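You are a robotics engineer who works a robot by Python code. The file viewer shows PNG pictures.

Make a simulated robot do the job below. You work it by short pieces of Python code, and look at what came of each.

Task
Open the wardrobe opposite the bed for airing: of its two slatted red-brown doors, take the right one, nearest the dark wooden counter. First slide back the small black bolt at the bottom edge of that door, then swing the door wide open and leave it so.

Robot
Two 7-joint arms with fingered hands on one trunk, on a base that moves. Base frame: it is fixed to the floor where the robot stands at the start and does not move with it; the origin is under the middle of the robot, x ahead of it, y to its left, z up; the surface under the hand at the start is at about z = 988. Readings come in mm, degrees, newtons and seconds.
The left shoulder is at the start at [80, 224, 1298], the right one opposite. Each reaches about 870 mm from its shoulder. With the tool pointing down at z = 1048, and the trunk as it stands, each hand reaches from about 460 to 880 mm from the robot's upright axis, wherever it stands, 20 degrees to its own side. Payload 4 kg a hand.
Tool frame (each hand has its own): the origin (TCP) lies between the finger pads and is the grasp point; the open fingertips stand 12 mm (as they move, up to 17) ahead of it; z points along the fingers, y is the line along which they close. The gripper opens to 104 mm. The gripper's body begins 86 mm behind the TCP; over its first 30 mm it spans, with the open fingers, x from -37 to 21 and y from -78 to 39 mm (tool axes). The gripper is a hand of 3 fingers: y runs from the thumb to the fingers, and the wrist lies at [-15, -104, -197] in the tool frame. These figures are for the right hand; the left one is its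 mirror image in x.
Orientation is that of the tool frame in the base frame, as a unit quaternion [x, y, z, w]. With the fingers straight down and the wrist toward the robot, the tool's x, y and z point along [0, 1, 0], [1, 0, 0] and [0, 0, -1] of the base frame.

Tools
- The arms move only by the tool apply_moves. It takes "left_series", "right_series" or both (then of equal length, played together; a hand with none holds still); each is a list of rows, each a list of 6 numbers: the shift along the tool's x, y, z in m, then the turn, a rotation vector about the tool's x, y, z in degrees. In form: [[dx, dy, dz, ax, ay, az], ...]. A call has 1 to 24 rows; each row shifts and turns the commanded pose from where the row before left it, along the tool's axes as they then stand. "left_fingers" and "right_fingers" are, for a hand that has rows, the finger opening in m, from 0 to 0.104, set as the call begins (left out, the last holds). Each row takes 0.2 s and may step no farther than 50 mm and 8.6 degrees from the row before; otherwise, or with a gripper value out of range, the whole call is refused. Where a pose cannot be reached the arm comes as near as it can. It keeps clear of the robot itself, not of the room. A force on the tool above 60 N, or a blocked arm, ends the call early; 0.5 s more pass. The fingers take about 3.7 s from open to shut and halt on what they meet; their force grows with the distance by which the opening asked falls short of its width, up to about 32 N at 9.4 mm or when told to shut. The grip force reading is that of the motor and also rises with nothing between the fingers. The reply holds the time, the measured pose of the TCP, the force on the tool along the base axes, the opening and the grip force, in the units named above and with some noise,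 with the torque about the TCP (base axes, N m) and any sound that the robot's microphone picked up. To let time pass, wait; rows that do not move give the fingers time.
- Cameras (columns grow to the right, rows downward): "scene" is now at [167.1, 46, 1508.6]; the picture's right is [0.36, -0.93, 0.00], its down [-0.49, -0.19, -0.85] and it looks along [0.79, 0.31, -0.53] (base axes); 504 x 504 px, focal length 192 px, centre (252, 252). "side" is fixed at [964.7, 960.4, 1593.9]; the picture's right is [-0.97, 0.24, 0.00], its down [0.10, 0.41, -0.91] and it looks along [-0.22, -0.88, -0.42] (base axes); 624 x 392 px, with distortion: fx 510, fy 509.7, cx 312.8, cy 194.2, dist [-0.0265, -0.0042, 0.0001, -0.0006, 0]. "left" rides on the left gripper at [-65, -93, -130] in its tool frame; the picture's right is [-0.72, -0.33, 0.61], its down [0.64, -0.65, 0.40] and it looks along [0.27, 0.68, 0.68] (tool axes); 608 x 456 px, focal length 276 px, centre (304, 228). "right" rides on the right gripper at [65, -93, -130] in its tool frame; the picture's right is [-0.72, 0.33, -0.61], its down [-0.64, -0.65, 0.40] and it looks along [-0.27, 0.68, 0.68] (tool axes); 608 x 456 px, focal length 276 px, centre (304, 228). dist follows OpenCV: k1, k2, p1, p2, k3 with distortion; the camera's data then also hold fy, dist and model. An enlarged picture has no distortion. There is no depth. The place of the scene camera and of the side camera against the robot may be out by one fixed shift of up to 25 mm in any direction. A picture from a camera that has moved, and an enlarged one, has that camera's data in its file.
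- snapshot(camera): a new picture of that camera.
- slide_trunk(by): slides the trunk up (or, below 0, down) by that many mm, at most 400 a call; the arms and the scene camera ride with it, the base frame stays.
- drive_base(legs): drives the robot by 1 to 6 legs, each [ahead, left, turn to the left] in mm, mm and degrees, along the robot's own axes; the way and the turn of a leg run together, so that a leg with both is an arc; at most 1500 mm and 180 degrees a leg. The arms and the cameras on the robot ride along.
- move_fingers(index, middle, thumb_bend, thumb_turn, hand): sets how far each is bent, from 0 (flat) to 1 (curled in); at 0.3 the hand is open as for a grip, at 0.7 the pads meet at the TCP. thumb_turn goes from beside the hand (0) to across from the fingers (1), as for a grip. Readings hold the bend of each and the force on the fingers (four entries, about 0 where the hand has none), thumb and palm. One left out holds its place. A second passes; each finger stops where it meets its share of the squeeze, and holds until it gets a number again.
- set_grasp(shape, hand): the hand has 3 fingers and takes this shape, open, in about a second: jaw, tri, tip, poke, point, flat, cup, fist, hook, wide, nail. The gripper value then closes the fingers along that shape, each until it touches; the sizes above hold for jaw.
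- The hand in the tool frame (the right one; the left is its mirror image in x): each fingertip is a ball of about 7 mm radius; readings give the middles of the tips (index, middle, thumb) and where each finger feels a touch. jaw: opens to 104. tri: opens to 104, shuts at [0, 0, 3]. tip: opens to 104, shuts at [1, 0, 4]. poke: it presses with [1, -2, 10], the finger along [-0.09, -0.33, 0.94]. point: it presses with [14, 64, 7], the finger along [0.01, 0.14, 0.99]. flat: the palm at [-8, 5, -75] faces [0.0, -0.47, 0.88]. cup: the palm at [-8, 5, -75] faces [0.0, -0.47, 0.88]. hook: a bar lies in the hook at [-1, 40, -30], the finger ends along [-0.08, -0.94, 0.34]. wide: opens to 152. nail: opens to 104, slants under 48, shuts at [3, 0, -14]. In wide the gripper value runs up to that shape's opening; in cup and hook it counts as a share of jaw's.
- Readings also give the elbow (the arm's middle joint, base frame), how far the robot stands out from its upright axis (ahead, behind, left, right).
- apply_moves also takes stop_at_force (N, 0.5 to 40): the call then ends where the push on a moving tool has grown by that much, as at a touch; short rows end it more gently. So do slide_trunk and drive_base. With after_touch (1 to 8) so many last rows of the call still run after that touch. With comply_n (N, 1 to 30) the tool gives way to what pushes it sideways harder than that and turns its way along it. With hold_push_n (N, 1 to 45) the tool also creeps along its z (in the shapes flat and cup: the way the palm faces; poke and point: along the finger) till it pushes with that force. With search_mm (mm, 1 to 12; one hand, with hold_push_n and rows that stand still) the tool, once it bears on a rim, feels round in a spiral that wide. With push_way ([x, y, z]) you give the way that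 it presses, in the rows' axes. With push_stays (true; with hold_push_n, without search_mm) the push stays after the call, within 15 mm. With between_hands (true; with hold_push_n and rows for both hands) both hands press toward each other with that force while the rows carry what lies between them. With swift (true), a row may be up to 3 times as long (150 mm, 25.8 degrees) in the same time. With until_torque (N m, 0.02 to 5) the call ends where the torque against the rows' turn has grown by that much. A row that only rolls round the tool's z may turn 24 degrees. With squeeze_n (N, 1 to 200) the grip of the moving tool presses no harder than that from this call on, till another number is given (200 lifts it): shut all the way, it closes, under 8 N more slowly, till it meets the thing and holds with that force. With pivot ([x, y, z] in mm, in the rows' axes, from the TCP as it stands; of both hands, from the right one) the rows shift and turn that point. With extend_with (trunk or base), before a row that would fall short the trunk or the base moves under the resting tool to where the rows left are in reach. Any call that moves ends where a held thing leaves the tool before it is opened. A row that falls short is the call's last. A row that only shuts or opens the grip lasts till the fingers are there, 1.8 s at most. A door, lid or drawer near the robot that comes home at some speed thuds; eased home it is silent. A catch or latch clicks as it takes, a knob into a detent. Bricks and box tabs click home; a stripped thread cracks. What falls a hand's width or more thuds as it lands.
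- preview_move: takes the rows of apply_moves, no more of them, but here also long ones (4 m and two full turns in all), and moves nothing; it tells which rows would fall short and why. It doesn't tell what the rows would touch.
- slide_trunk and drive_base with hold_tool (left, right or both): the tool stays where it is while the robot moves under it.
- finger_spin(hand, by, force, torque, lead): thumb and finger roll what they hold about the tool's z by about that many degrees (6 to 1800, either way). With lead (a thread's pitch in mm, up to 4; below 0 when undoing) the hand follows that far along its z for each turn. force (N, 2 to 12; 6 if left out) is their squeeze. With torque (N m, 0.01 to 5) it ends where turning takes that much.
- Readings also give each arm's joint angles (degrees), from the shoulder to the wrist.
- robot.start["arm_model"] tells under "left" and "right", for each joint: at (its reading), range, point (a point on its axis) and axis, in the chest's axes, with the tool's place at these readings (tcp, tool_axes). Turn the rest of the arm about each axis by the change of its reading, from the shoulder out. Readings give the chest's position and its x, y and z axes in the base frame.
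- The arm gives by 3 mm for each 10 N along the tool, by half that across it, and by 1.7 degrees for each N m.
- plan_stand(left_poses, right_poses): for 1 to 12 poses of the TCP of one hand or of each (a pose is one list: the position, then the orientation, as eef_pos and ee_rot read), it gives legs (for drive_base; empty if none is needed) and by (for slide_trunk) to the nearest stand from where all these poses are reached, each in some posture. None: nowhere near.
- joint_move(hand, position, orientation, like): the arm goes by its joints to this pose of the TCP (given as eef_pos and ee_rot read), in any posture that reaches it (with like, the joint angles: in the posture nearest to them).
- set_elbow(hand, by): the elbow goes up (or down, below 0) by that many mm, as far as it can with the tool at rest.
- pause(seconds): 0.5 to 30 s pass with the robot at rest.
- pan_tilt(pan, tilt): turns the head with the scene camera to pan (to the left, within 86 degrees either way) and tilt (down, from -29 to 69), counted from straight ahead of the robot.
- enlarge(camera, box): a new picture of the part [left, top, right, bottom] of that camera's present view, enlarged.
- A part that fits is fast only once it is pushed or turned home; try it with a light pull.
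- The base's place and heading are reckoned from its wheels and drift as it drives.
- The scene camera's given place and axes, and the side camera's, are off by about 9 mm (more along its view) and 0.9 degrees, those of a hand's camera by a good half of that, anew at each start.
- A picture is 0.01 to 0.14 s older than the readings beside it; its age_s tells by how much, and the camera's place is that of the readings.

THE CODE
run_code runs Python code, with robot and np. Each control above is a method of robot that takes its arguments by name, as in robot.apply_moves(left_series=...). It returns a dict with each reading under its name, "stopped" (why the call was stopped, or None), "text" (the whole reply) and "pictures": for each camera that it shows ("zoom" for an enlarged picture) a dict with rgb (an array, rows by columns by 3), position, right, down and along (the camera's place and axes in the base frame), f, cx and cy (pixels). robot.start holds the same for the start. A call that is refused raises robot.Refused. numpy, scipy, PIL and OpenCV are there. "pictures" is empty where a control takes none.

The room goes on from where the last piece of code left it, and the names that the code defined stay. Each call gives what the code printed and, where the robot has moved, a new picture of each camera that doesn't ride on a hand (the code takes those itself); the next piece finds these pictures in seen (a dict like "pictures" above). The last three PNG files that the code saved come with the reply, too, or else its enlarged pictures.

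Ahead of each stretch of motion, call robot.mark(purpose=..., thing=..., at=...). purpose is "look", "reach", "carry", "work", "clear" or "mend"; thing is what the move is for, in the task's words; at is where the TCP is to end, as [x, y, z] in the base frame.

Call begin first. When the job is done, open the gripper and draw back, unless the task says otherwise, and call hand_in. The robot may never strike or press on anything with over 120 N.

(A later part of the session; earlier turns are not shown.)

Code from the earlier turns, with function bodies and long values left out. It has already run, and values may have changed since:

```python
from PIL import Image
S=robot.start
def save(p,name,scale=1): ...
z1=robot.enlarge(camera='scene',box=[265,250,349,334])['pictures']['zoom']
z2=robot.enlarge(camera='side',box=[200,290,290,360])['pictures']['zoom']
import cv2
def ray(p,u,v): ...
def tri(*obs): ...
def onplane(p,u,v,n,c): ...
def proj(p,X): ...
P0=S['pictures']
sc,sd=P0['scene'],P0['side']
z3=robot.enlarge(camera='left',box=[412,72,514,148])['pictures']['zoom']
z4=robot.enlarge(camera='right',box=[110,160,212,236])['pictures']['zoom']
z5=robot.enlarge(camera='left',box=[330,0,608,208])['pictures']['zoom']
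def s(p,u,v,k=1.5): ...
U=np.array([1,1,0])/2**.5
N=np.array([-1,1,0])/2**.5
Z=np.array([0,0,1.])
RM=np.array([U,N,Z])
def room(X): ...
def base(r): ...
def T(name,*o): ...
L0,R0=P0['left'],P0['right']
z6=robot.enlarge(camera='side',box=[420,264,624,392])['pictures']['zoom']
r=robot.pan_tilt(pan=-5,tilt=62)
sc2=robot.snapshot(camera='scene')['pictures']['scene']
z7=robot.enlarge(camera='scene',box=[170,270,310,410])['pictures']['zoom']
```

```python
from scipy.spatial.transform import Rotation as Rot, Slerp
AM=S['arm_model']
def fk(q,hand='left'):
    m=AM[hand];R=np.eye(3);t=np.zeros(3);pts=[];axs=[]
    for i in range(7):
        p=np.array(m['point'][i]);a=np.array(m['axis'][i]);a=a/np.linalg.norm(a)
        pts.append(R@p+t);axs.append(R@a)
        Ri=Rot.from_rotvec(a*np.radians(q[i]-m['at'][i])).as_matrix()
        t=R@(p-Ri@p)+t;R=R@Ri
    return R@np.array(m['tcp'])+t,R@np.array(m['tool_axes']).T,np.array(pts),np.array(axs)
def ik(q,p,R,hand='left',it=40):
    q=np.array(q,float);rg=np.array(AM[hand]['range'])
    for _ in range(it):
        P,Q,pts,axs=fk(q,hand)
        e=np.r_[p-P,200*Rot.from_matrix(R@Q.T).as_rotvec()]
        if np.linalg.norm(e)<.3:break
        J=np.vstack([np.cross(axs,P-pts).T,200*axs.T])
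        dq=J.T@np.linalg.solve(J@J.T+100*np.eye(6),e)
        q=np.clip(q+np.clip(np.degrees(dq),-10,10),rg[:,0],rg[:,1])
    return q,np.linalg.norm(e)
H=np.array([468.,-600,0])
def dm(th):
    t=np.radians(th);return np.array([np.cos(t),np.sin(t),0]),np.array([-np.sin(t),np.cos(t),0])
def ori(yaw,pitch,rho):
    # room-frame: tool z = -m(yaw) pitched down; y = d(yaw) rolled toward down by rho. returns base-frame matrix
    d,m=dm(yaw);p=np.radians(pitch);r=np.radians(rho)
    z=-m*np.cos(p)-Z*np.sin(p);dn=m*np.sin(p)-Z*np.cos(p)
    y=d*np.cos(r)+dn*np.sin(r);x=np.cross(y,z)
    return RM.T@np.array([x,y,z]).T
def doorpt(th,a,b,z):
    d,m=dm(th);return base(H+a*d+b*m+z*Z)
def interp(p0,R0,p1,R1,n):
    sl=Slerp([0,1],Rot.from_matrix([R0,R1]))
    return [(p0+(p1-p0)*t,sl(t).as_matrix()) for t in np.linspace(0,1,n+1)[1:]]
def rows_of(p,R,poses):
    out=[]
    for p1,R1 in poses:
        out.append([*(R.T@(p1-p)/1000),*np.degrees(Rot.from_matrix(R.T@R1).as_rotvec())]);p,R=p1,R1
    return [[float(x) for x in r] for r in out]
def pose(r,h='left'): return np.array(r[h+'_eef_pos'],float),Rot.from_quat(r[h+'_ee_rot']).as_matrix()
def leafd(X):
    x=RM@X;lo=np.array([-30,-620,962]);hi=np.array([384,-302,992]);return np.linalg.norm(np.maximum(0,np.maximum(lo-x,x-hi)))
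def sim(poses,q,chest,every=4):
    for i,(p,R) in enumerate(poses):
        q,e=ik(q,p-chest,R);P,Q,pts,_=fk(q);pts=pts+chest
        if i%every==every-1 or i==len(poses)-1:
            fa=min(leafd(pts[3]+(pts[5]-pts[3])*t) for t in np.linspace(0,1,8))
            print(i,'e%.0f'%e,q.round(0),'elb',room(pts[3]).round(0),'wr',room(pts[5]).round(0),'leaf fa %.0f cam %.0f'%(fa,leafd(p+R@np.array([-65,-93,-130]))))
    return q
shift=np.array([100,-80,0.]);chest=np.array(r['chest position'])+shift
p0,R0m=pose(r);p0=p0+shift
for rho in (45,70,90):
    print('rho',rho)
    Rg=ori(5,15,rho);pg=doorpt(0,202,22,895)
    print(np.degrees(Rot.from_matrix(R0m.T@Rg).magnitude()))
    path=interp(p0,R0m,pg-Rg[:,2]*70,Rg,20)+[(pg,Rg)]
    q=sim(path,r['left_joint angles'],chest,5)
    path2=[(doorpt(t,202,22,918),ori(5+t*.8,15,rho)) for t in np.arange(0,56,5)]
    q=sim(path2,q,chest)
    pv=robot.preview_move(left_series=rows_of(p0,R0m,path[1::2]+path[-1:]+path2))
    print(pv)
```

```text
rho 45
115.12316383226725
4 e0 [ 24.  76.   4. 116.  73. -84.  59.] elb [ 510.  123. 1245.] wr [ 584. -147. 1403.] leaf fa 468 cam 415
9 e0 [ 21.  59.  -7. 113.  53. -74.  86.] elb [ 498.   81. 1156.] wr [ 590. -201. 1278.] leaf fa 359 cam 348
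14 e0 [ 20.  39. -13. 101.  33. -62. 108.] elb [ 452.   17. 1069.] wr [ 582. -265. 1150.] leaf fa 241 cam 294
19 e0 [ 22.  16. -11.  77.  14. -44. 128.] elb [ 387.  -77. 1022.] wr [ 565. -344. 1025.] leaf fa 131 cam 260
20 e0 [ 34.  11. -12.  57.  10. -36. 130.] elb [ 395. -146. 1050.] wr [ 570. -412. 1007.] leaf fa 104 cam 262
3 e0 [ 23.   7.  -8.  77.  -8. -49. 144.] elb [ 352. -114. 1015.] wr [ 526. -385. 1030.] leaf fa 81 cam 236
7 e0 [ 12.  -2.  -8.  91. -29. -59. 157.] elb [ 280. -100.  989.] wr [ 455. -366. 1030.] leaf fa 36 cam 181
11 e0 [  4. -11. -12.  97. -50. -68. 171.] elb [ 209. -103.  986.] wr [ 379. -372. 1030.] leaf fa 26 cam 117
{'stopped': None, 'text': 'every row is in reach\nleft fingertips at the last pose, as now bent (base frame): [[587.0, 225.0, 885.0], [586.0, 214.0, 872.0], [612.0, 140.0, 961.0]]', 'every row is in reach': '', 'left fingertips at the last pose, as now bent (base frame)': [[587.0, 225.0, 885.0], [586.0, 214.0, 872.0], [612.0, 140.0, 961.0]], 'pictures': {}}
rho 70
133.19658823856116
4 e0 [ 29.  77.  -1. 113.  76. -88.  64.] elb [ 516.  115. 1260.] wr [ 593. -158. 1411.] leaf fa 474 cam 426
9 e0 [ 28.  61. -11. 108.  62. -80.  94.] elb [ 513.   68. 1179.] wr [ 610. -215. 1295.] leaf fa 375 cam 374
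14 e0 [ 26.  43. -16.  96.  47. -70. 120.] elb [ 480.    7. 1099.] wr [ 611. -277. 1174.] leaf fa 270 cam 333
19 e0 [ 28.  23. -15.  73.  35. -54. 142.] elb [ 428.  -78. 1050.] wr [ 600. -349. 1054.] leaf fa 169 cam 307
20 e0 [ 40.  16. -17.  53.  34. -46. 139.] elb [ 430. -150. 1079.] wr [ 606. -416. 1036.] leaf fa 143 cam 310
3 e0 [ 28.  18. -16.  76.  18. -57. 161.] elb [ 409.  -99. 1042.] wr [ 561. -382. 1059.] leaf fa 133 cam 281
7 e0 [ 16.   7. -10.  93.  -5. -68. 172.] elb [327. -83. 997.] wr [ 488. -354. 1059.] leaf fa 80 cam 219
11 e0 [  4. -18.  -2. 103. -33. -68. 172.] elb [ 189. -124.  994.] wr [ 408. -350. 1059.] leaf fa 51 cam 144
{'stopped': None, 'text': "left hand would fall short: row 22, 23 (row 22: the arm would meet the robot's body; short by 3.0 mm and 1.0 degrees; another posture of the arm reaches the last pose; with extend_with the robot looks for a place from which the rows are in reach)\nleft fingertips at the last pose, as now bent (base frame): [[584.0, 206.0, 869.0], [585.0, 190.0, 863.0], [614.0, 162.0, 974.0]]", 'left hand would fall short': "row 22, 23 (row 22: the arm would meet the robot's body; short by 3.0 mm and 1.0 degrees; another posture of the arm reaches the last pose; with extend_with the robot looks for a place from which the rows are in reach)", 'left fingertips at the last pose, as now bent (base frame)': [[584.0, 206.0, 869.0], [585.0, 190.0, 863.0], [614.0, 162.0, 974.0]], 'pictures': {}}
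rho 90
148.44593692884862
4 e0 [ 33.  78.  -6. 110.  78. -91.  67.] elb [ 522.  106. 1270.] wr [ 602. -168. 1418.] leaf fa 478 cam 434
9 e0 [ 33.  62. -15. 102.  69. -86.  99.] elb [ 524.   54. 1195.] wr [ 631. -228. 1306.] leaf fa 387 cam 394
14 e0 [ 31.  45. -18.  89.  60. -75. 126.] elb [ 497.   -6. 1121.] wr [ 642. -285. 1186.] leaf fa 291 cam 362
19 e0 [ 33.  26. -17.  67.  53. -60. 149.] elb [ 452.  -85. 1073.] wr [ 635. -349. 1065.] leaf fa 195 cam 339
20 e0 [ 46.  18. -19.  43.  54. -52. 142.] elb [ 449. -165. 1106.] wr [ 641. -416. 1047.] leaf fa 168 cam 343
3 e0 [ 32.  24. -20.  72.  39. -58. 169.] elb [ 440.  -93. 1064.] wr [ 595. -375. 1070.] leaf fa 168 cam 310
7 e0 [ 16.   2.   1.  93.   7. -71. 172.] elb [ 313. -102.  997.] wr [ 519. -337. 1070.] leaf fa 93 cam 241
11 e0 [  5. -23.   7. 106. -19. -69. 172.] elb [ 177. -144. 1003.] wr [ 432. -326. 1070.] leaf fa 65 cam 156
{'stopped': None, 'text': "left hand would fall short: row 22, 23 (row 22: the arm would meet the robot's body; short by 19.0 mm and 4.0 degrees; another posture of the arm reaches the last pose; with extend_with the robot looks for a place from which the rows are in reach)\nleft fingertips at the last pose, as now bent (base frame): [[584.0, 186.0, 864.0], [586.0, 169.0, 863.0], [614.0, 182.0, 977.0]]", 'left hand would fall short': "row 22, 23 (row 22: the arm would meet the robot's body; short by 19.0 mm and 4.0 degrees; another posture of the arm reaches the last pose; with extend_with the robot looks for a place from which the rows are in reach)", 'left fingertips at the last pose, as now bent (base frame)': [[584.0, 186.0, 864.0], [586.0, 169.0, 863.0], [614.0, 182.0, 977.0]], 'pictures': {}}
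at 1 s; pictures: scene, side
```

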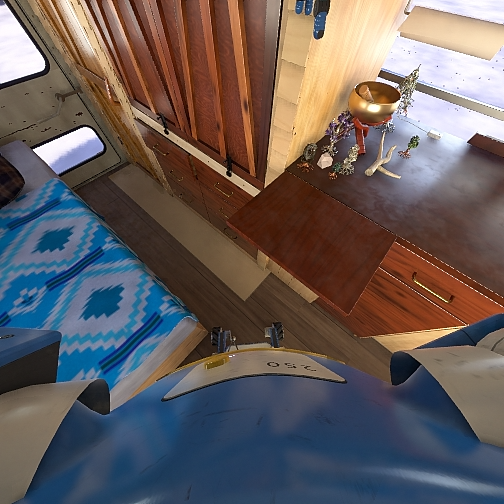

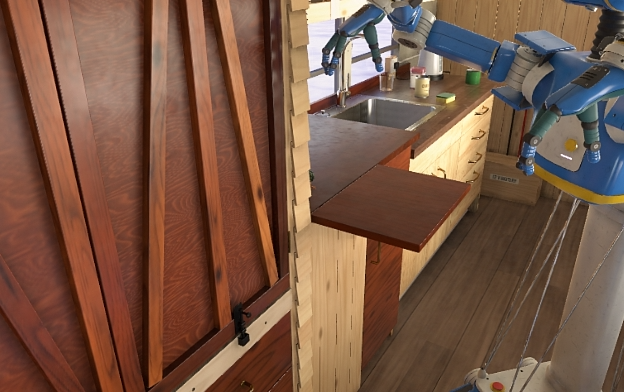

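```python
for uu in (380,340,300):
    print(uu,room(onplane(R0,735/1.5,222/1.5,U,uu)),room(onplane(R0,905/1.5,160/1.5,U,uu)),room(onplane(sc,965/2,240/2,U,uu)),room(onplane(sc,995/2,192/2,U,uu)))
pr,Rr=pose(r,'right')
def ease(n): 
    t=np.linspace(0,1,n+1)[1:];return t*t*(3-2*t)
def einterp(p0,R0,p1,R1,n):
    sl=Slerp([0,1],Rot.from_matrix([R0,R1]))
    return [(p0+(p1-p0)*t,sl(min(t,1)).as_matrix()) for t in ease(n)]
tgt=pr+np.array([-190,-25,0])
rr=rows_of(pr,Rr,einterp(pr,Rr,tgt,Rr,8))
print(robot.preview_move(right_series=rr)['text'])
q=r['right_joint angles'];c=np.array(r['chest position'])
for p,R in einterp(pr,Rr,tgt,Rr,8): q,e=ik(q,p-c,R,'right')
pts=fk(q,'right')[2]+c;print(q.round(),e,room(pts[3]+shift),room(pts[5]+shift),room(tgt+shift))
za=robot.enlarge(camera='side',box=[280,0,520,150])['pictures']['zoom'];save(za,'za.png',1.5)
```

```text
380 [ 380.  -583.1 1469.7] [ 380.  -615.7 1515.2] [ 380.  -665.8 1530.4] [ 380.  -674.6 1566.6]
340 [ 340.  -457.9 1485.5] [ 340.  -467.3 1498.7] [ 340.  -564.7 1526.6] [ 340.  -571.8 1556.5]
300 [ 300.  -332.6 1501.4] [ 300.  -318.8 1482.2] [ 300.  -463.4 1522.8] [ 300.  -469.1 1546.4]
every row is in reach
right fingertips at the last pose, as now bent (base frame): [[476.0, -144.0, 1360.0], [477.0, -161.0, 1359.0], [359.0, -151.0, 1361.0]]
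[  94.   75.  -40.  128.  -86.  105. -105.] 0.1571159856184936 [-111.7 -645.8 1427.4] [ 120.5 -467.4 1559.7] [ 205.  -530.5 1362.6]
at 1 s; pictures: scene, side, za.png
```

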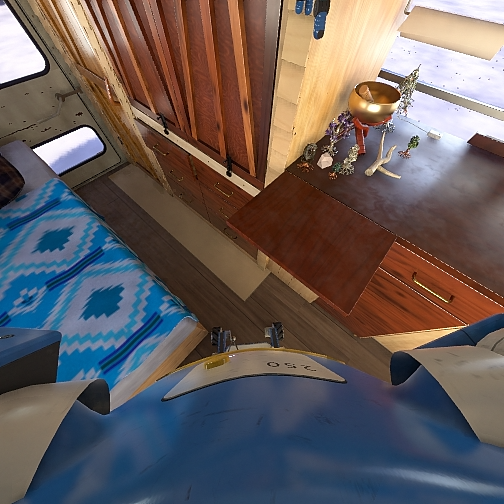

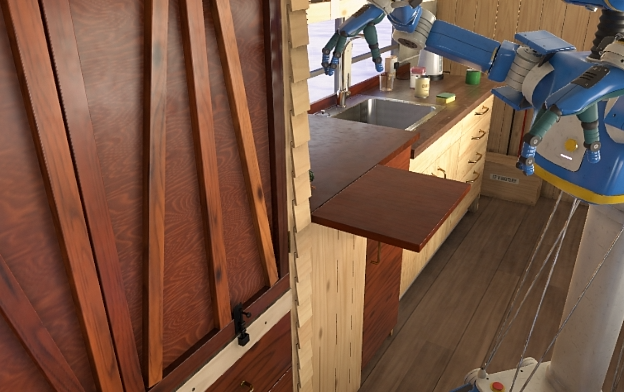

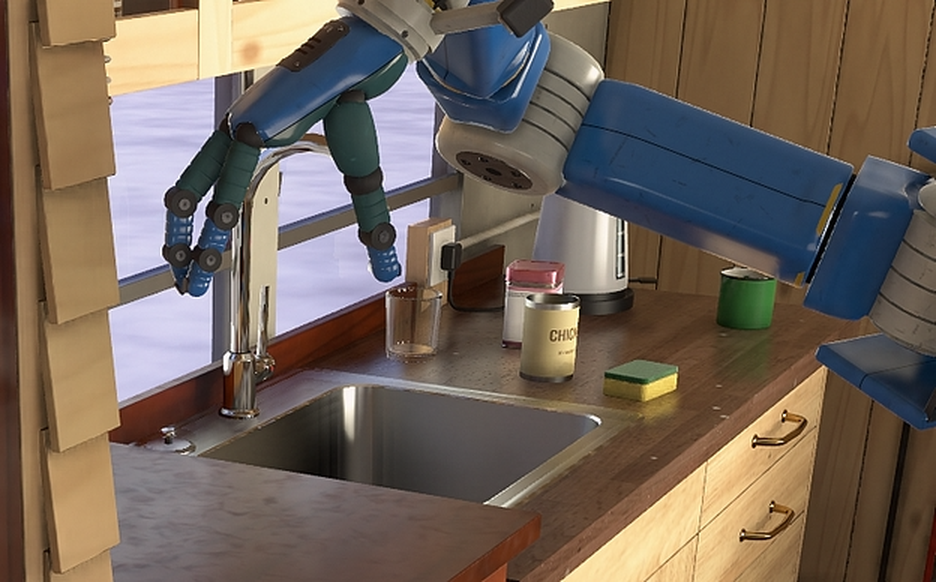

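```python
def brief(r,h='left'):
    print('t',r['time'],'stopped',r['stopped'],'base',r['robot x, y, heading'],'chest',r['chest position'])
    print(' tcp room',room(r[h+'_eef_pos']),'F room',room(r[h+'_force']),'M',r[h+'_moment'],'gap',r[h+'_finger_gap'],'grip',r[h+'_finger_force'],r[h+'_finger forces'])
    print(' q',r[h+'_joint angles'],'elbow room',room(r[h+'_elbow']))
robot.mark(purpose='clear',thing='right hand away from the wardrobe corner',at=[float(x) for x in tgt])
r=robot.apply_moves(right_series=rr);brief(r,'right')
if r['stopped'] is None:
    robot.mark(purpose='reach',thing='small black bolt of the right wardrobe door',at=[float(x) for x in np.array(r['left_eef_pos'])+shift])
    r=robot.drive_base(legs=[[100,-80,0]]);brief(r)
    print(r['text'])
```

```text
t 4.2 stopped None base [-2.3, 1.8, -0.1] chest [3.4, -0.3, 1294.7]
 tcp room [ 189.5 -402.5 1364.4] F room [-0.5 -0.8 -1.4] M [-0.01, -0.03, -0.01] gap 103.7 grip 0.1 [0.0, 0.0, 0.0, 0.0, 0.0, 0.0]
 q [97.1, 77.1, -43.1, 128.1, -83.9, 102.1, -105.7] elbow room [-139.1 -511.2 1438.6]
t 6.2 stopped None base [102.8, -80.3, -0.2] chest [104.3, -80.6, 1295.9]
 tcp room [ 623.5 -181.7 1323. ] F room [0.4 0.4 0.5] M [0.05, 0.01, 0.01] gap 103.4 grip 0.0 [0.0, 0.0, 0.0, 0.1, 0.0, 0.0]
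 q [27.3, 87.9, 15.7, 112.9, 87.0, -96.7, 29.4] elbow room [ 502.1  143.6 1316.7]
time: 6.2
left_eef_pos: [569.3, 312.4, 1323.0]
left_ee_rot: [0.707, 0.708, 0.0, -0.001]
left_force: [0.0, 0.5, 0.5]
left_moment: [0.05, 0.01, 0.01]
left_finger_gap: 103.4
left_finger_force: 0.0
left_shape: jaw
left_bend: [0.3, 0.3, 0.3, 0.97]
left_finger forces: [0.0, 0.0, 0.0, 0.1, 0.0, 0.0]
left_fingertips: [[-6.4, 57.9, 3.0], [11.2, 59.6, 4.2], [0.1, -59.2, 1.4]]
left_joint angles: [27.3, 87.9, 15.7, 112.9, 87.0, -96.7, 29.4]
left_elbow: [253.5, 456.6, 1316.7]
right_eef_pos: [521.9, -233.6, 1362.5]
right_ee_rot: [0.707, 0.707, 0.0, 0.0]
right_force: [-1.1, -0.2, 0.4]
right_moment: [-0.01, -0.03, 0.02]
right_finger_gap: 103.7
right_finger_force: 0.0
right_shape: jaw
right_bend: [0.3, 0.3, 0.3, 0.97]
right_finger forces: [0.1, 0.0, 0.0, 0.1, 0.0, 0.1]
right_fingertips: [[6.4, 58.0, 3.0], [-10.8, 59.5, 3.8], [0.0, -59.4, 1.5]]
right_joint angles: [97.1, 77.1, -43.1, 128.2, -83.9, 102.1, -105.6]
right_elbow: [366.4, -539.2, 1438.0]
trunk travel left (down, up): [-711.0, 229.0]
robot x, y, heading: [102.8, -80.3, -0.2]
stands out: [544.0, 348.0, 606.0, 532.0]
chest position: [104.3, -80.6, 1295.9]
chest axes: [[1.0, 0.0023, -0.0015], [-0.0023, 1.0, 0.0009], [0.0015, -0.0009, 1.0]]
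head pan, tilt: [-4.9, 61.9]
at 6 s; pictures: scene, side
```

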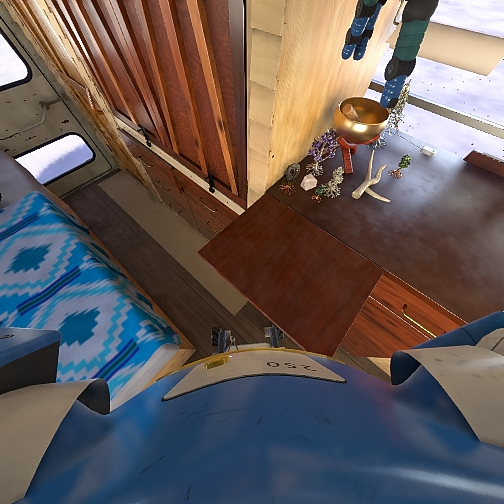

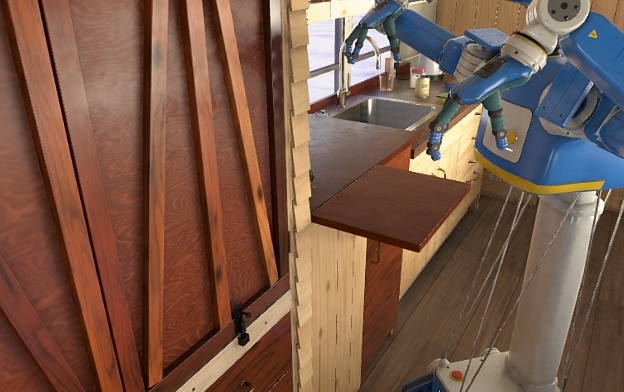

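```python
def zoom_at(cam,X,w,full=None):
    p=full or robot.snapshot(camera=cam)['pictures'][cam]
    Hh,W=p['rgb'].shape[:2];h=w*Hh/W
    u,v=proj(p,X);l=int(np.clip(u-w/2,0,W-w));t=int(np.clip(v-h/2,0,Hh-h))
    return robot.enlarge(camera=cam,box=[l,t,l+int(w),t+int(h)])['pictures']['zoom']
K=base([670,-574,895])
zl1=zoom_at('left',K,104);r1=r
Rg=ori(5,18,60);pre=K-Rg[:,2]*80
p,R=pose(r)
def trap(n,a=0.25):
    t=(np.arange(n)+.5)/n;v=np.minimum(1,np.minimum(t/a,(1-t)/a));s_=np.cumsum(v);return s_/s_[-1]
def tinterp(p0,R0,p1,R1,n):
    sl=Slerp([0,1],Rot.from_matrix([R0,R1]))
    return [(p0+(p1-p0)*t,sl(min(t,1)).as_matrix()) for t in trap(n)]
rows=rows_of(p,R,tinterp(p,R,pre,Rg,22))
pv=robot.preview_move(left_series=rows);print(pv['text'],max(np.linalg.norm(x[3:]) for x in rows))
if 'every row' in pv['text']:
    robot.mark(purpose='reach',thing='small black bolt of the right wardrobe door',at=[float(x) for x in K])
    r=robot.apply_moves(left_series=rows,left_fingers=0.040);brief(r)
    L2=robot.snapshot(camera='left')['pictures']['left'];r2=r
    zl2=zoom_at('left',K,160,L2)
    save(zl1,'zl1.png',1.5);save(L2,'L2.png',1.5);save(zl2,'zl2.png',1.5)
```

```text
every row is in reach
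left fingertips at the last pose, as now bent (base frame): [[834.0, 150.0, 875.0], [823.0, 141.0, 865.0], [816.0, 83.0, 969.0]] 7.536388984183579
t 11.5 stopped None base [102.7, -79.8, -0.2] chest [105.0, -80.3, 1293.7]
 tcp room [ 664.5 -498.3  920.2] F room [ 0.3 -0.3  1.2] M [-0.04, -0.03, 0.02] gap 40.2 grip 0.2 [0.0, 0.0, 0.0, 0.1, 0.1, 0.0]
 q [25.3, 22.8, -14.3, 79.9, 25.7, -56.7, 138.7] elbow room [ 417.8  -66.7 1039.6]
at 12 s; pictures: scene, side, zl1.png, L2.png, zl2.png
```

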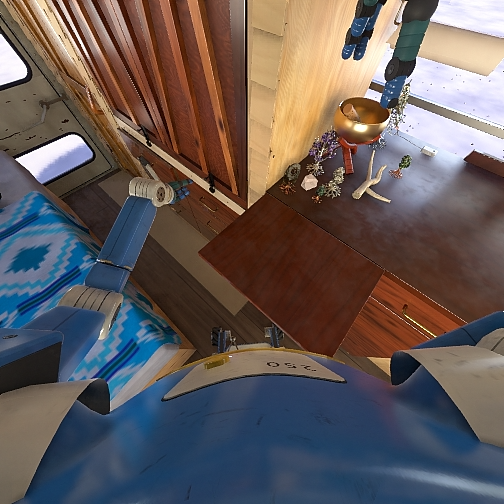

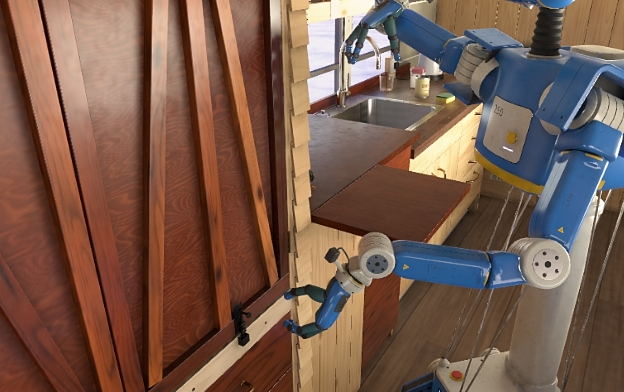

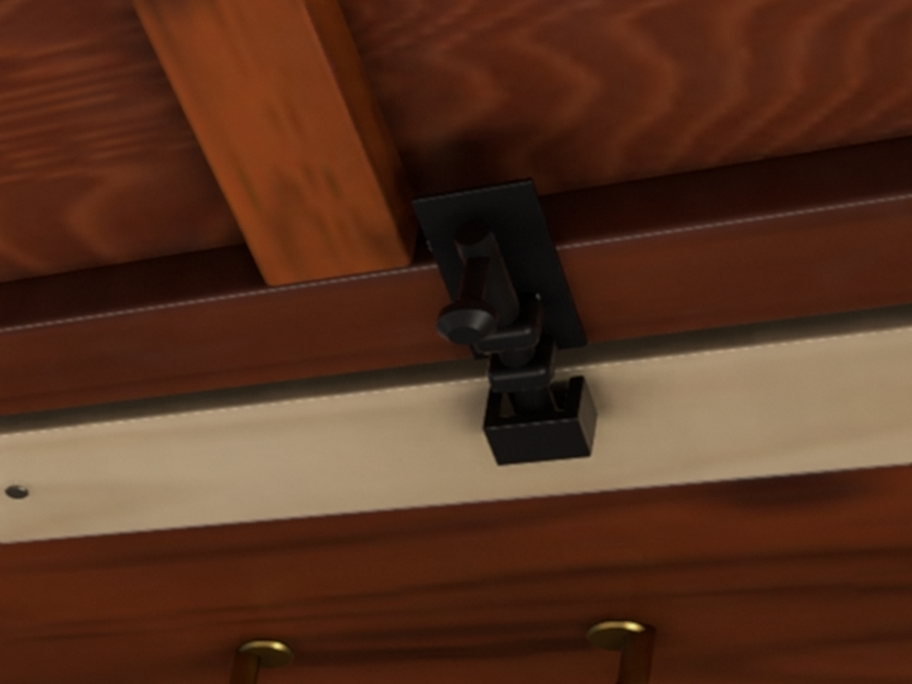

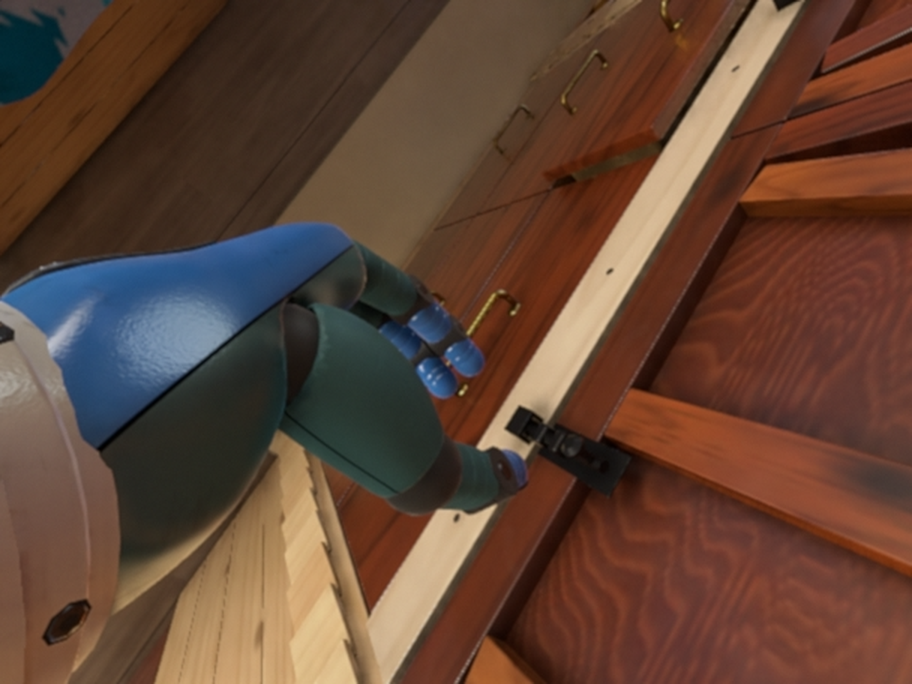

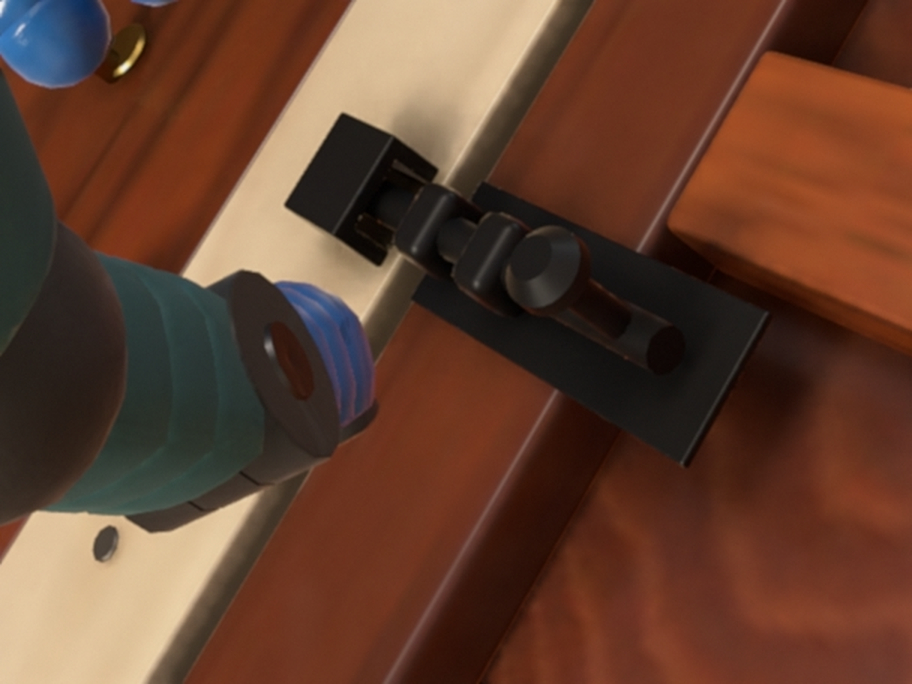

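```python
def tips(r,h='left'):
    p,R=pose(r,h);return [p+R@np.array(t) for t in r[h+'_fingertips']]
def annot(p,pts,name,k=1.5):
    im=cv2.resize(np.asarray(p['rgb']).astype(np.uint8),None,fx=k,fy=k,interpolation=cv2.INTER_CUBIC)
    for X in pts:
        u,v=proj(p,X)*k;cv2.drawMarker(im,(int(round(u)),int(round(v))),(255,255,0),cv2.MARKER_CROSS,9,1)
    Image.fromarray(im).save(name);print(name,[tuple((proj(p,X)*k).round().tolist()) for X in pts])
mid=(K+pose(r)[0])/2
zs2=zoom_at('side',mid,110);zc2=zoom_at('scene',mid,84);zf2=zoom_at('left',pose(r)[0],160,L2)
annot(zs2,tips(r)+[K],'zs2.png');annot(zc2,tips(r)+[K],'zc2.png');annot(zf2,tips(r)+[K],'zf2.png')
T('knob face',s(zl1,466,322),s(zl2,531,259))
T('plate tr',s(zl1,531,179),s(zl2,686,465))
T('plate tl',s(zl1,414,201),s(zl2,769,314))
T('keeper fbr',s(zl1,590,455),s(zl2,286,205))
T('keeper fbl',s(zl1,497,464),s(zl2,343,113))
print(r['left_fingertips'])
```

```text
zs2.png [(573.0, 406.0), (614.0, 404.0), (583.0, 182.0), (346.0, 288.0)]
zc2.png [(289.0, 436.0), (312.0, 468.0), (331.0, 370.0), (444.0, 359.0)]
zf2.png [(443.0, 151.0), (340.0, 225.0), (587.0, 561.0), (794.0, 500.0)]
knob face [934.3  40.9 834.6] room [ 689.6 -631.7  834.6] [4.7, 4.7]
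plate tr [929.5  17.2 874.7] room [ 669.4 -645.1  874.7] [6.6, 6.6]
plate tl [944.4  40.9 880.9] room [ 696.7 -638.9  880.9] [7.3, 7.3]
keeper fbr [947.1  13.1 719.3] room [ 679.  -660.4  719.3] [3.3, 3.3]
keeper fbl [976.9  26.3 703.6] room [ 709.4 -672.2  703.6] [3.8, 3.8]
[[-5.7, 26.6, 4.5], [10.7, 27.6, 3.5], [-1.7, -27.2, 3.3]]
at 12 s; pictures: zs2.png, zc2.png, zf2.png
```

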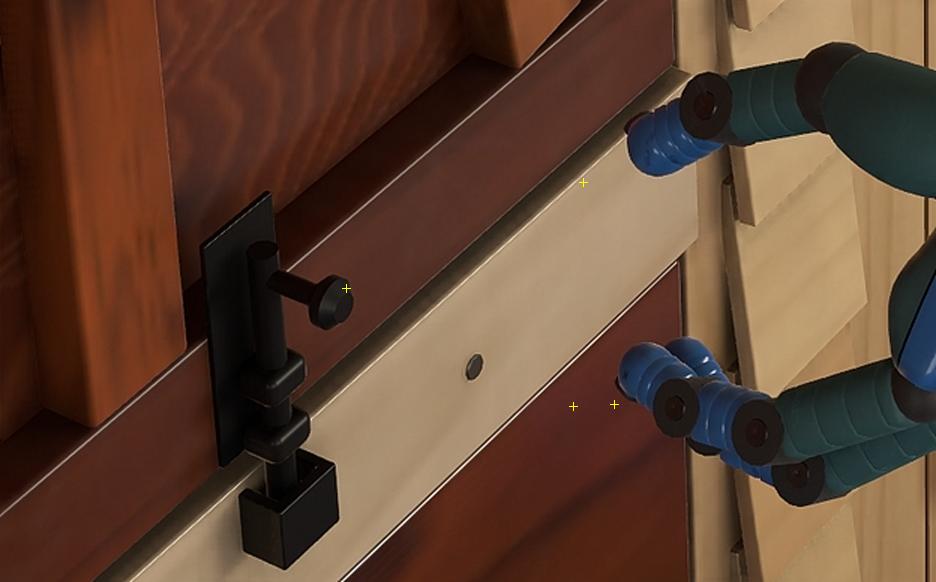

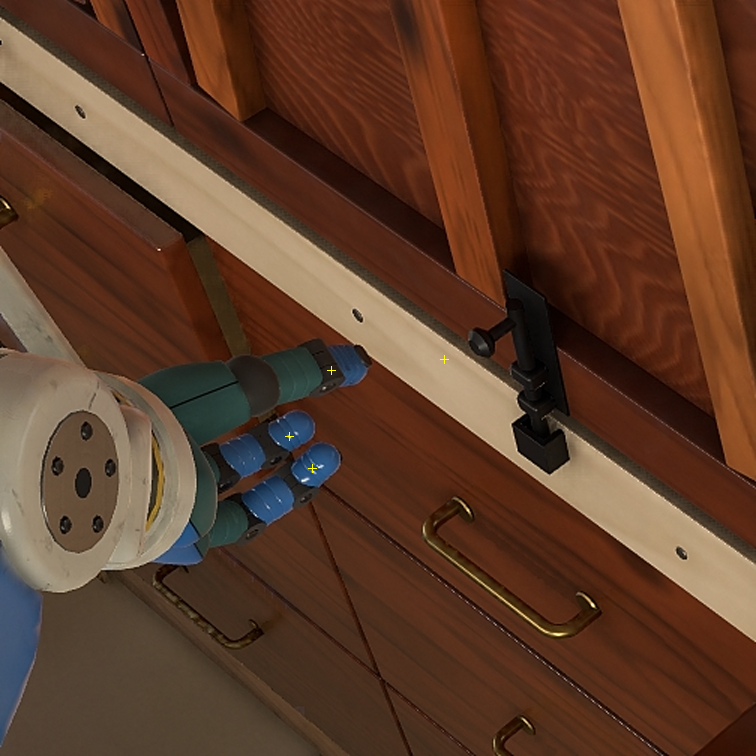

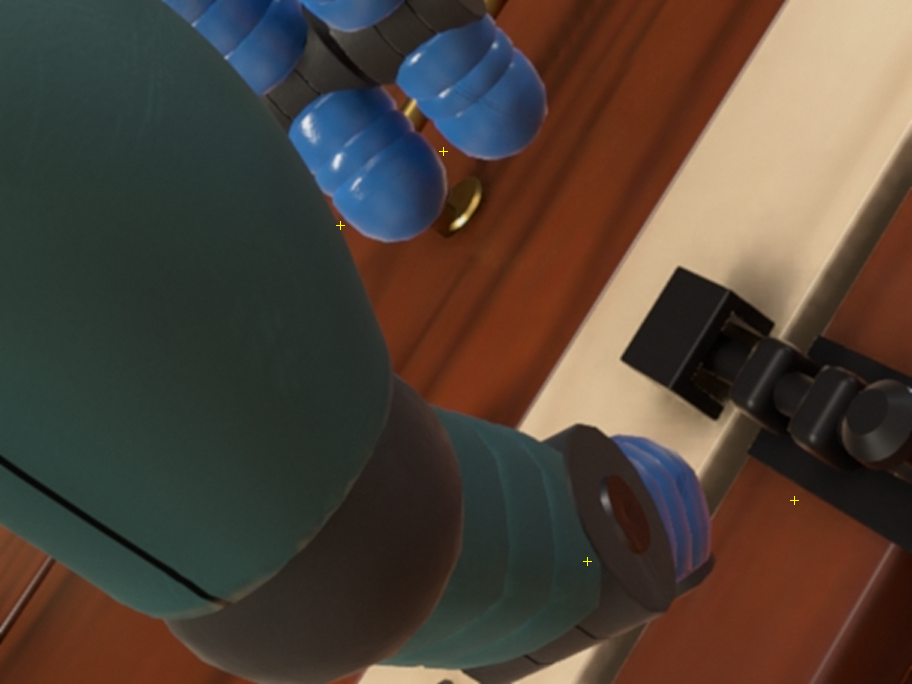

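```python
from scipy.optimize import least_squares
tp=tips(r2)
OB=[]
def ob(cam,p,name,u,v,sig=1.5,k=1.5): OB.append((cam,p,name,(u+.5)/k,(v+.5)/k,sig/k))
for cam,p,lst in (('left',zf2,[(492,105,5),(391,185,5),(643,505,15)]),('side',zs2,[(645,367,3),(687,362,3),(655,150,5)]),('scene',zc2,[(297,428,2),(323,461,2),(350,366,6)])):
    for t,(u,v,sg) in zip(tp,lst): ob(cam,p,t,u,v,sg)
F={'face':dict(zl2=(531,259),zl1=(466,322),zs2=(340,305)),
'knob':dict(zl2=(548,270),zs2=(331,302),zc2=(481,343)),
'ptr':dict(zl2=(686,465),zl1=(531,179),zs2=(270,191),zc2=(546,299)),
'ptl':dict(zl2=(769,314),zl1=(414,201),zs2=(203,246),zc2=(505,268)),
'pbr':dict(zl2=(412,300),zl1=(587,345),zc2=(567,416)),
'pbl':dict(zl2=(484,181),zs2=(222,467)),
'kbr':dict(zl2=(286,205),zl1=(590,455),zs2=(339,518),zc2=(550,474)),
'kbl':dict(zl2=(343,113),zl1=(497,464),zs2=(285,570),zc2=(517,445)),
'ktl':dict(zl2=(393,137),zl1=(484,428),zs2=(281,513),zc2=(513,422)),
'ktr':dict(zl2=(334,235),zl1=(579,418),zs2=(335,464),zc2=(545,449)),
's1':dict(zl2=(106,544),zs2=(474,367),zc2=(682,553)),
's2':dict(L2=(610,271),zl1=(17,492),zc2=(358,315)),
's3':dict(L2=(736,68),zc2=(80,111)),
'rod':dict(zl2=(665,350),zl1=(473,234),zs2=(263,249),zc2=(513,304)),
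'free':dict(L2=(732,138),zc2=(174,126))}
CAM=dict(zl2='left',zl1='left',L2='left',zs2='side',zc2='scene')
for nm,d in F.items():
    for pn,(u,v) in d.items(): ob(CAM[pn],globals()[pn],nm,u,v,4 if pn=='zl1' else 2)
def corr(p,c):
    R=np.array([p['right'],p['down'],p['along']]).T
    R2=R@Rot.from_rotvec(np.radians(c[3:])).as_matrix()
    q=dict(p);q['position']=p['position']+R@c[:3];q['right'],q['down'],q['along']=R2.T;return q
def BA():
    names=sorted({o[2] for o in OB if isinstance(o[2],str)});cams=['left','side','scene']
    pri=np.r_[[4,4,5,.5,.5,.5],[14,14,16,.9,.9,.9],[14,14,16,.9,.9,.9]]
    def f(x):
        res=list(x[:18]/pri)
        for cam,p,nm,u,v,sg in OB:
            i=cams.index(cam);X=x[18+3*names.index(nm):][:3] if isinstance(nm,str) else nm
            res+=list((proj(corr(p,x[6*i:6*i+6]),X)-[u,v])/sg)
        return np.array(res)
    so=least_squares(f,np.r_[np.zeros(18),np.tile(K,len(names))],loss='soft_l1')
    C=np.linalg.inv(so.jac.T@so.jac)
    print('rms',np.sqrt(np.mean(so.fun**2)))
    CC={c:so.x[6*i:6*i+6] for i,c in enumerate(cams)};print({k:v.round(2) for k,v in CC.items()})
    PT={n:so.x[18+3*i:21+3*i] for i,n in enumerate(names)}
    for i,n in enumerate(names): print(n,room(PT[n]),np.sqrt(np.diag(RM@C[18+3*i:21+3*i,18+3*i:21+3*i]@RM.T)).round(1))
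    return CC,PT
CC,PT=BA()
```

```text
rms 0.5584115424195721
{'left': array([-4.74,  6.07, -1.54,  0.32, -0.37, -0.17]), 'side': array([-12.78,   5.45,  -5.86,  -0.15,  -0.17,   0.41]), 'scene': array([ -7.2 , -12.94,   4.09,  -0.87,   0.12,  -0.5 ])}
face [ 681.  -591.5  877.8] [0.6 1.3 1.3]
free [ 985.8 -632.8  823.5] [14.9  9.1 11. ]
kbl [ 693.1 -607.5  792.3] [0.6 1.4 1.8]
kbr [ 669.9 -607.2  792.2] [0.5 1.5 1.8]
knob [ 681.  -594.7  878.3] [0.6 1.2 1.1]
ktl [ 692.6 -607.7  810.9] [0.5 1.4 1.6]
ktr [ 669.4 -607.6  810.3] [0.5 1.4 1.6]
pbl [ 694.8 -625.   820.6] [0.6 1.5 1.6]
pbr [ 666.9 -623.5  821.4] [0.6 1.8 2. ]
ptl [ 694.  -625.4  892.9] [0.7 1.4 1.2]
ptr [ 666.7 -625.1  892.7] [0.7 1.5 1.3]
rod [ 680.5 -616.7  886.2] [0.6 1.3 1.2]
s1 [ 589.6 -619.9  781.6] [1.  2.  2.3]
s2 [ 838.5 -623.7  784.7] [2.6 2.7 3.5]
s3 [1090.3 -629.   785. ] [33.6 16.3 22.6]
at 12 s; pictures: none, as the robot has not moved
```

```python
K=PT['knob'].copy()
G=K+Rg@np.array([-1.5,-1.0,4.0])
p,R=pose(r)
cmd=(pre.copy(),Rg.copy())
near=G-Rg[:,2]*10
rows=rows_of(p,R,tinterp(p,R,near,Rg,8))
pv=robot.preview_move(left_series=rows+[[0,0,0.015,0,0,0]]);print(pv['text'])
if 'every row' in pv['text']:
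    robot.mark(purpose='reach',thing='small black bolt of the right wardrobe door',at=[float(x) for x in G])
    r=robot.apply_moves(left_series=rows,left_fingers=0.032);brief(r);r3=r
    print(room(near))
    zl3=zoom_at('left',K,160);zs3=zoom_at('side',K,104);zc3=zoom_at('scene',K,84)
    annot(corr(zl3,CC['left']),tips(r)+[K],'zl3.png');annot(corr(zs3,CC['side']),tips(r)+[K],'zs3.png');annot(corr(zc3,CC['scene']),tips(r)+[K],'zc3.png')
```

```text
every row is in reach
left fingertips at the last pose, as now bent (base frame): [[919.0, 71.0, 857.0], [907.0, 61.0, 849.0], [908.0, 38.0, 900.0]]
t 13.4 stopped None base [102.7, -79.8, -0.2] chest [105.9, -81.9, 1295.0]
 tcp room [ 680.2 -589.1  882.7] F room [-1.2 -0.1 -0.5] M [0.0, 0.04, 0.04] gap 30.7 grip 0.0 [0.0, 0.0, 0.0, 0.1, 0.1, 0.1]
 q [41.6, 13.1, -15.7, 47.4, 24.3, -42.0, 134.5] elbow room [ 423.6 -169.1 1082.3]
[ 681.4 -589.5  881.7]
zl3.png [(474.0, 124.0), (374.0, 206.0), (591.0, 489.0), (508.0, 296.0)]
zs3.png [(546.0, 347.0), (589.0, 342.0), (565.0, 146.0), (555.0, 258.0)]
zc3.png [(362.0, 387.0), (384.0, 416.0), (407.0, 336.0), (391.0, 371.0)]
at 13 s; pictures: scene, side, zl3.png, zs3.png, zc3.png
```

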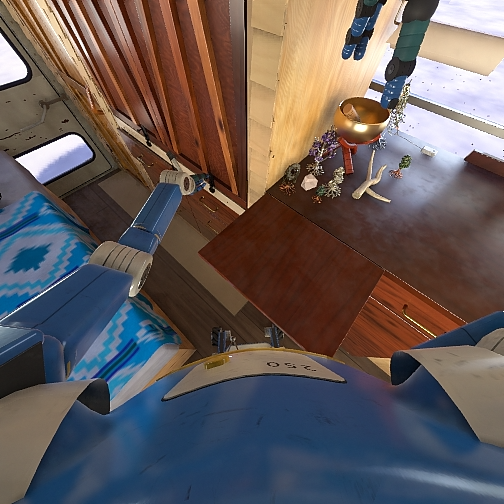

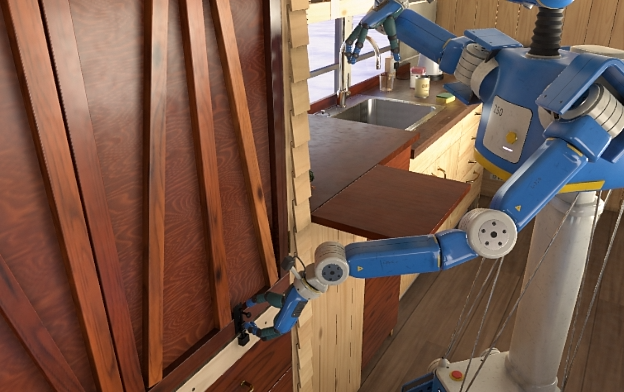

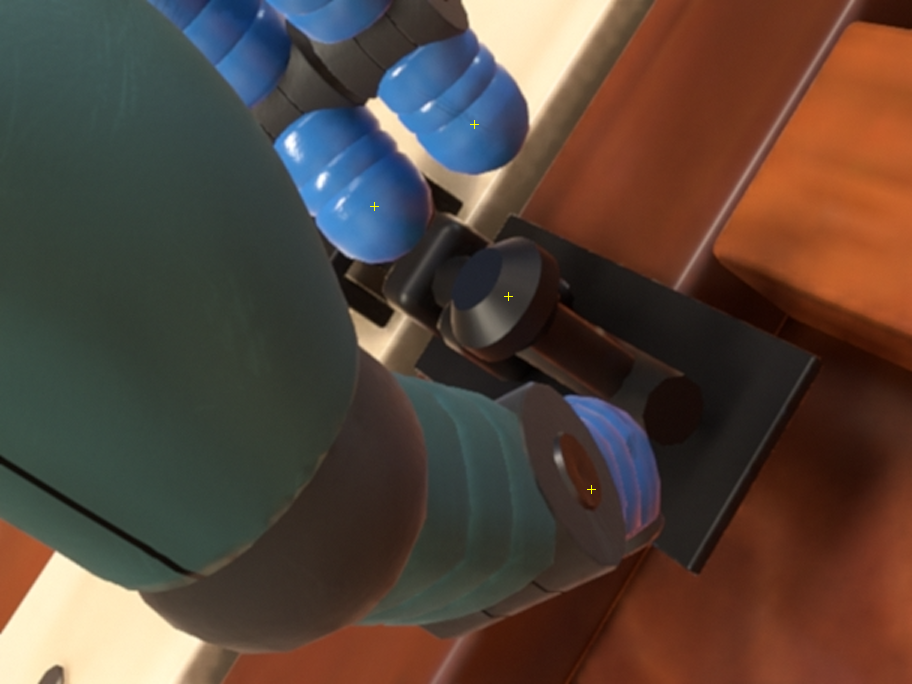

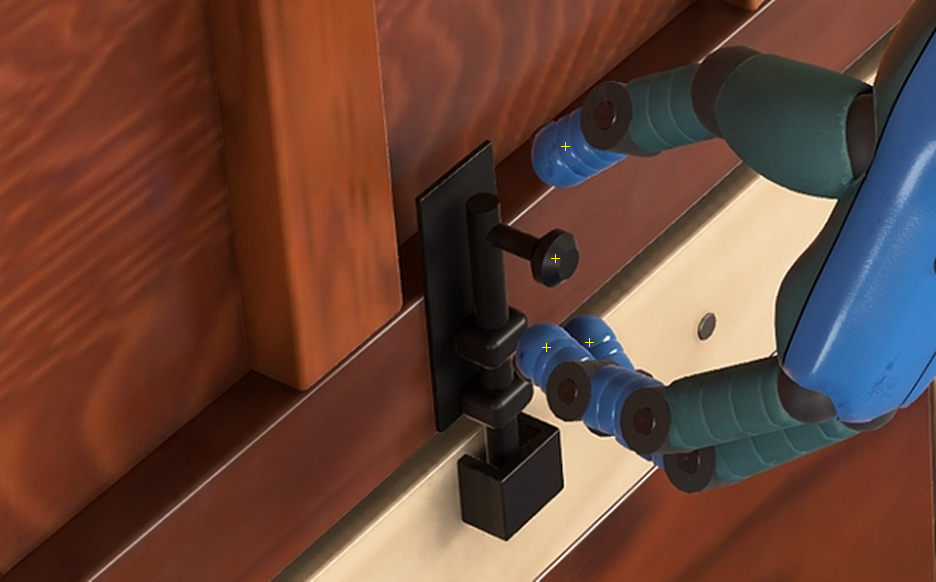

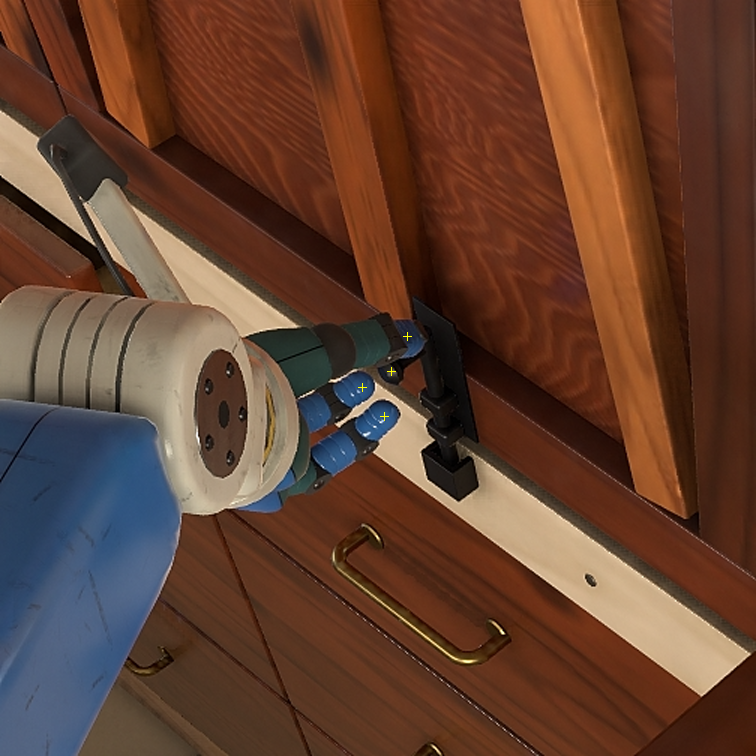

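```python
p,R=pose(r);print('knob in tool',R.T@(K-p))
G=K+Rg@np.array([-1.8,0.0,4.0])
rows=rows_of(p,R,tinterp(p,R,G,R,3))+[[0]*6]*5
r=robot.apply_moves(left_series=rows,left_fingers=0.0,squeeze_n=22);print(r['text']);brief(r)
def views(X,tag=''):
    global zl,zs,zc
    zl=zoom_at('left',X,200);zs=zoom_at('side',X,104);zc=zoom_at('scene',X,84)
    annot(corr(zl,CC['left']),tips(r)+[X],'zl.png');annot(corr(zs,CC['side']),tips(r)+[X],'zs.png')
views(K)
p,R=pose(r);print('knob in tool',R.T@(K-p));r4=r
```

```text
knob in tool [0.92341925 2.30819338 6.76177793]
time: 15.5
left_eef_pos: [907.4, 56.0, 883.1]
left_ee_rot: [-0.135, 0.793, -0.454, 0.382]
left_force: [-2.7, -4.5, 6.5]
left_mean force: [-0.52, -1.01, 1.6]
left_moment: [-0.12, -0.18, -0.16]
left_finger_gap: 0.9
left_finger_force: 17.8
left_shape: jaw
left_bend: [0.73, 0.71, 0.67, 1.0]
left_finger forces: [5.8, 7.3, 0.0, 0.1, 15.6, 0.0]
left_fingertips: [[-8.4, -1.5, 0.6], [12.1, 4.5, 3.9], [1.0, -8.8, 2.3]]
left_touch: [[-4.4, 1.0, -2.1], [9.2, 4.4, -1.5], [-1.7, -11.4, 9.9]]
left_joint angles: [44.5, 11.8, -15.5, 41.6, 25.5, -38.9, 132.6]
left_elbow: [428.0, 168.7, 1093.6]
right_eef_pos: [520.6, -233.2, 1363.0]
right_ee_rot: [0.706, 0.708, -0.001, -0.001]
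right_force: [0.8, 0.3, 0.4]
right_mean force: [-0.29, 0.09, 0.13]
right_moment: [0.01, -0.01, -0.01]
right_finger_gap: 103.7
right_finger_force: 0.1
right_shape: jaw
right_bend: [0.3, 0.3, 0.3, 0.97]
right_finger forces: [0.1, 0.0, 0.1, 0.0, 0.1, 0.0]
right_fingertips: [[6.4, 58.0, 3.0], [-10.8, 59.5, 3.8], [0.0, -59.4, 1.5]]
right_joint angles: [97.1, 77.1, -43.1, 128.3, -83.9, 102.1, -105.5]
right_elbow: [366.2, -538.3, 1438.1]
left joints allow a turn about the tool's z of: [40.0, -20.0]
trunk travel left (down, up): [-711.0, 229.0]
robot x, y, heading: [102.7, -79.8, -0.2]
stands out: [823.0, 348.0, 317.0, 532.0]
chest position: [105.3, -81.7, 1294.9]
chest axes: [[1.0, 0.0022, -0.0015], [-0.0022, 1.0, 0.0013], [0.0015, -0.0013, 1.0]]
head pan, tilt: [-4.9, 61.9]
t 15.5 stopped None base [102.7, -79.8, -0.2] chest [105.3, -81.7, 1294.9]
 tcp room [ 681.2 -602.   883.1] F room [-5.1 -1.3  6.5] M [-0.12, -0.18, -0.16] gap 0.9 grip 17.8 [5.8, 7.3, 0.0, 0.1, 15.6, 0.0]
 q [44.5, 11.8, -15.5, 41.6, 25.5, -38.9, 132.6] elbow room [ 421.9 -183.4 1093.6]
zl.png [(609.0, 311.0), (498.0, 373.0), (584.0, 400.0), (500.0, 306.0)]
zs.png [(506.0, 229.0), (548.0, 248.0), (525.0, 196.0), (555.0, 258.0)]
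knob in tool [ 3.07579613  6.00704734 -5.54818516]
at 16 s; pictures: scene, side, zl.png, zs.png
```

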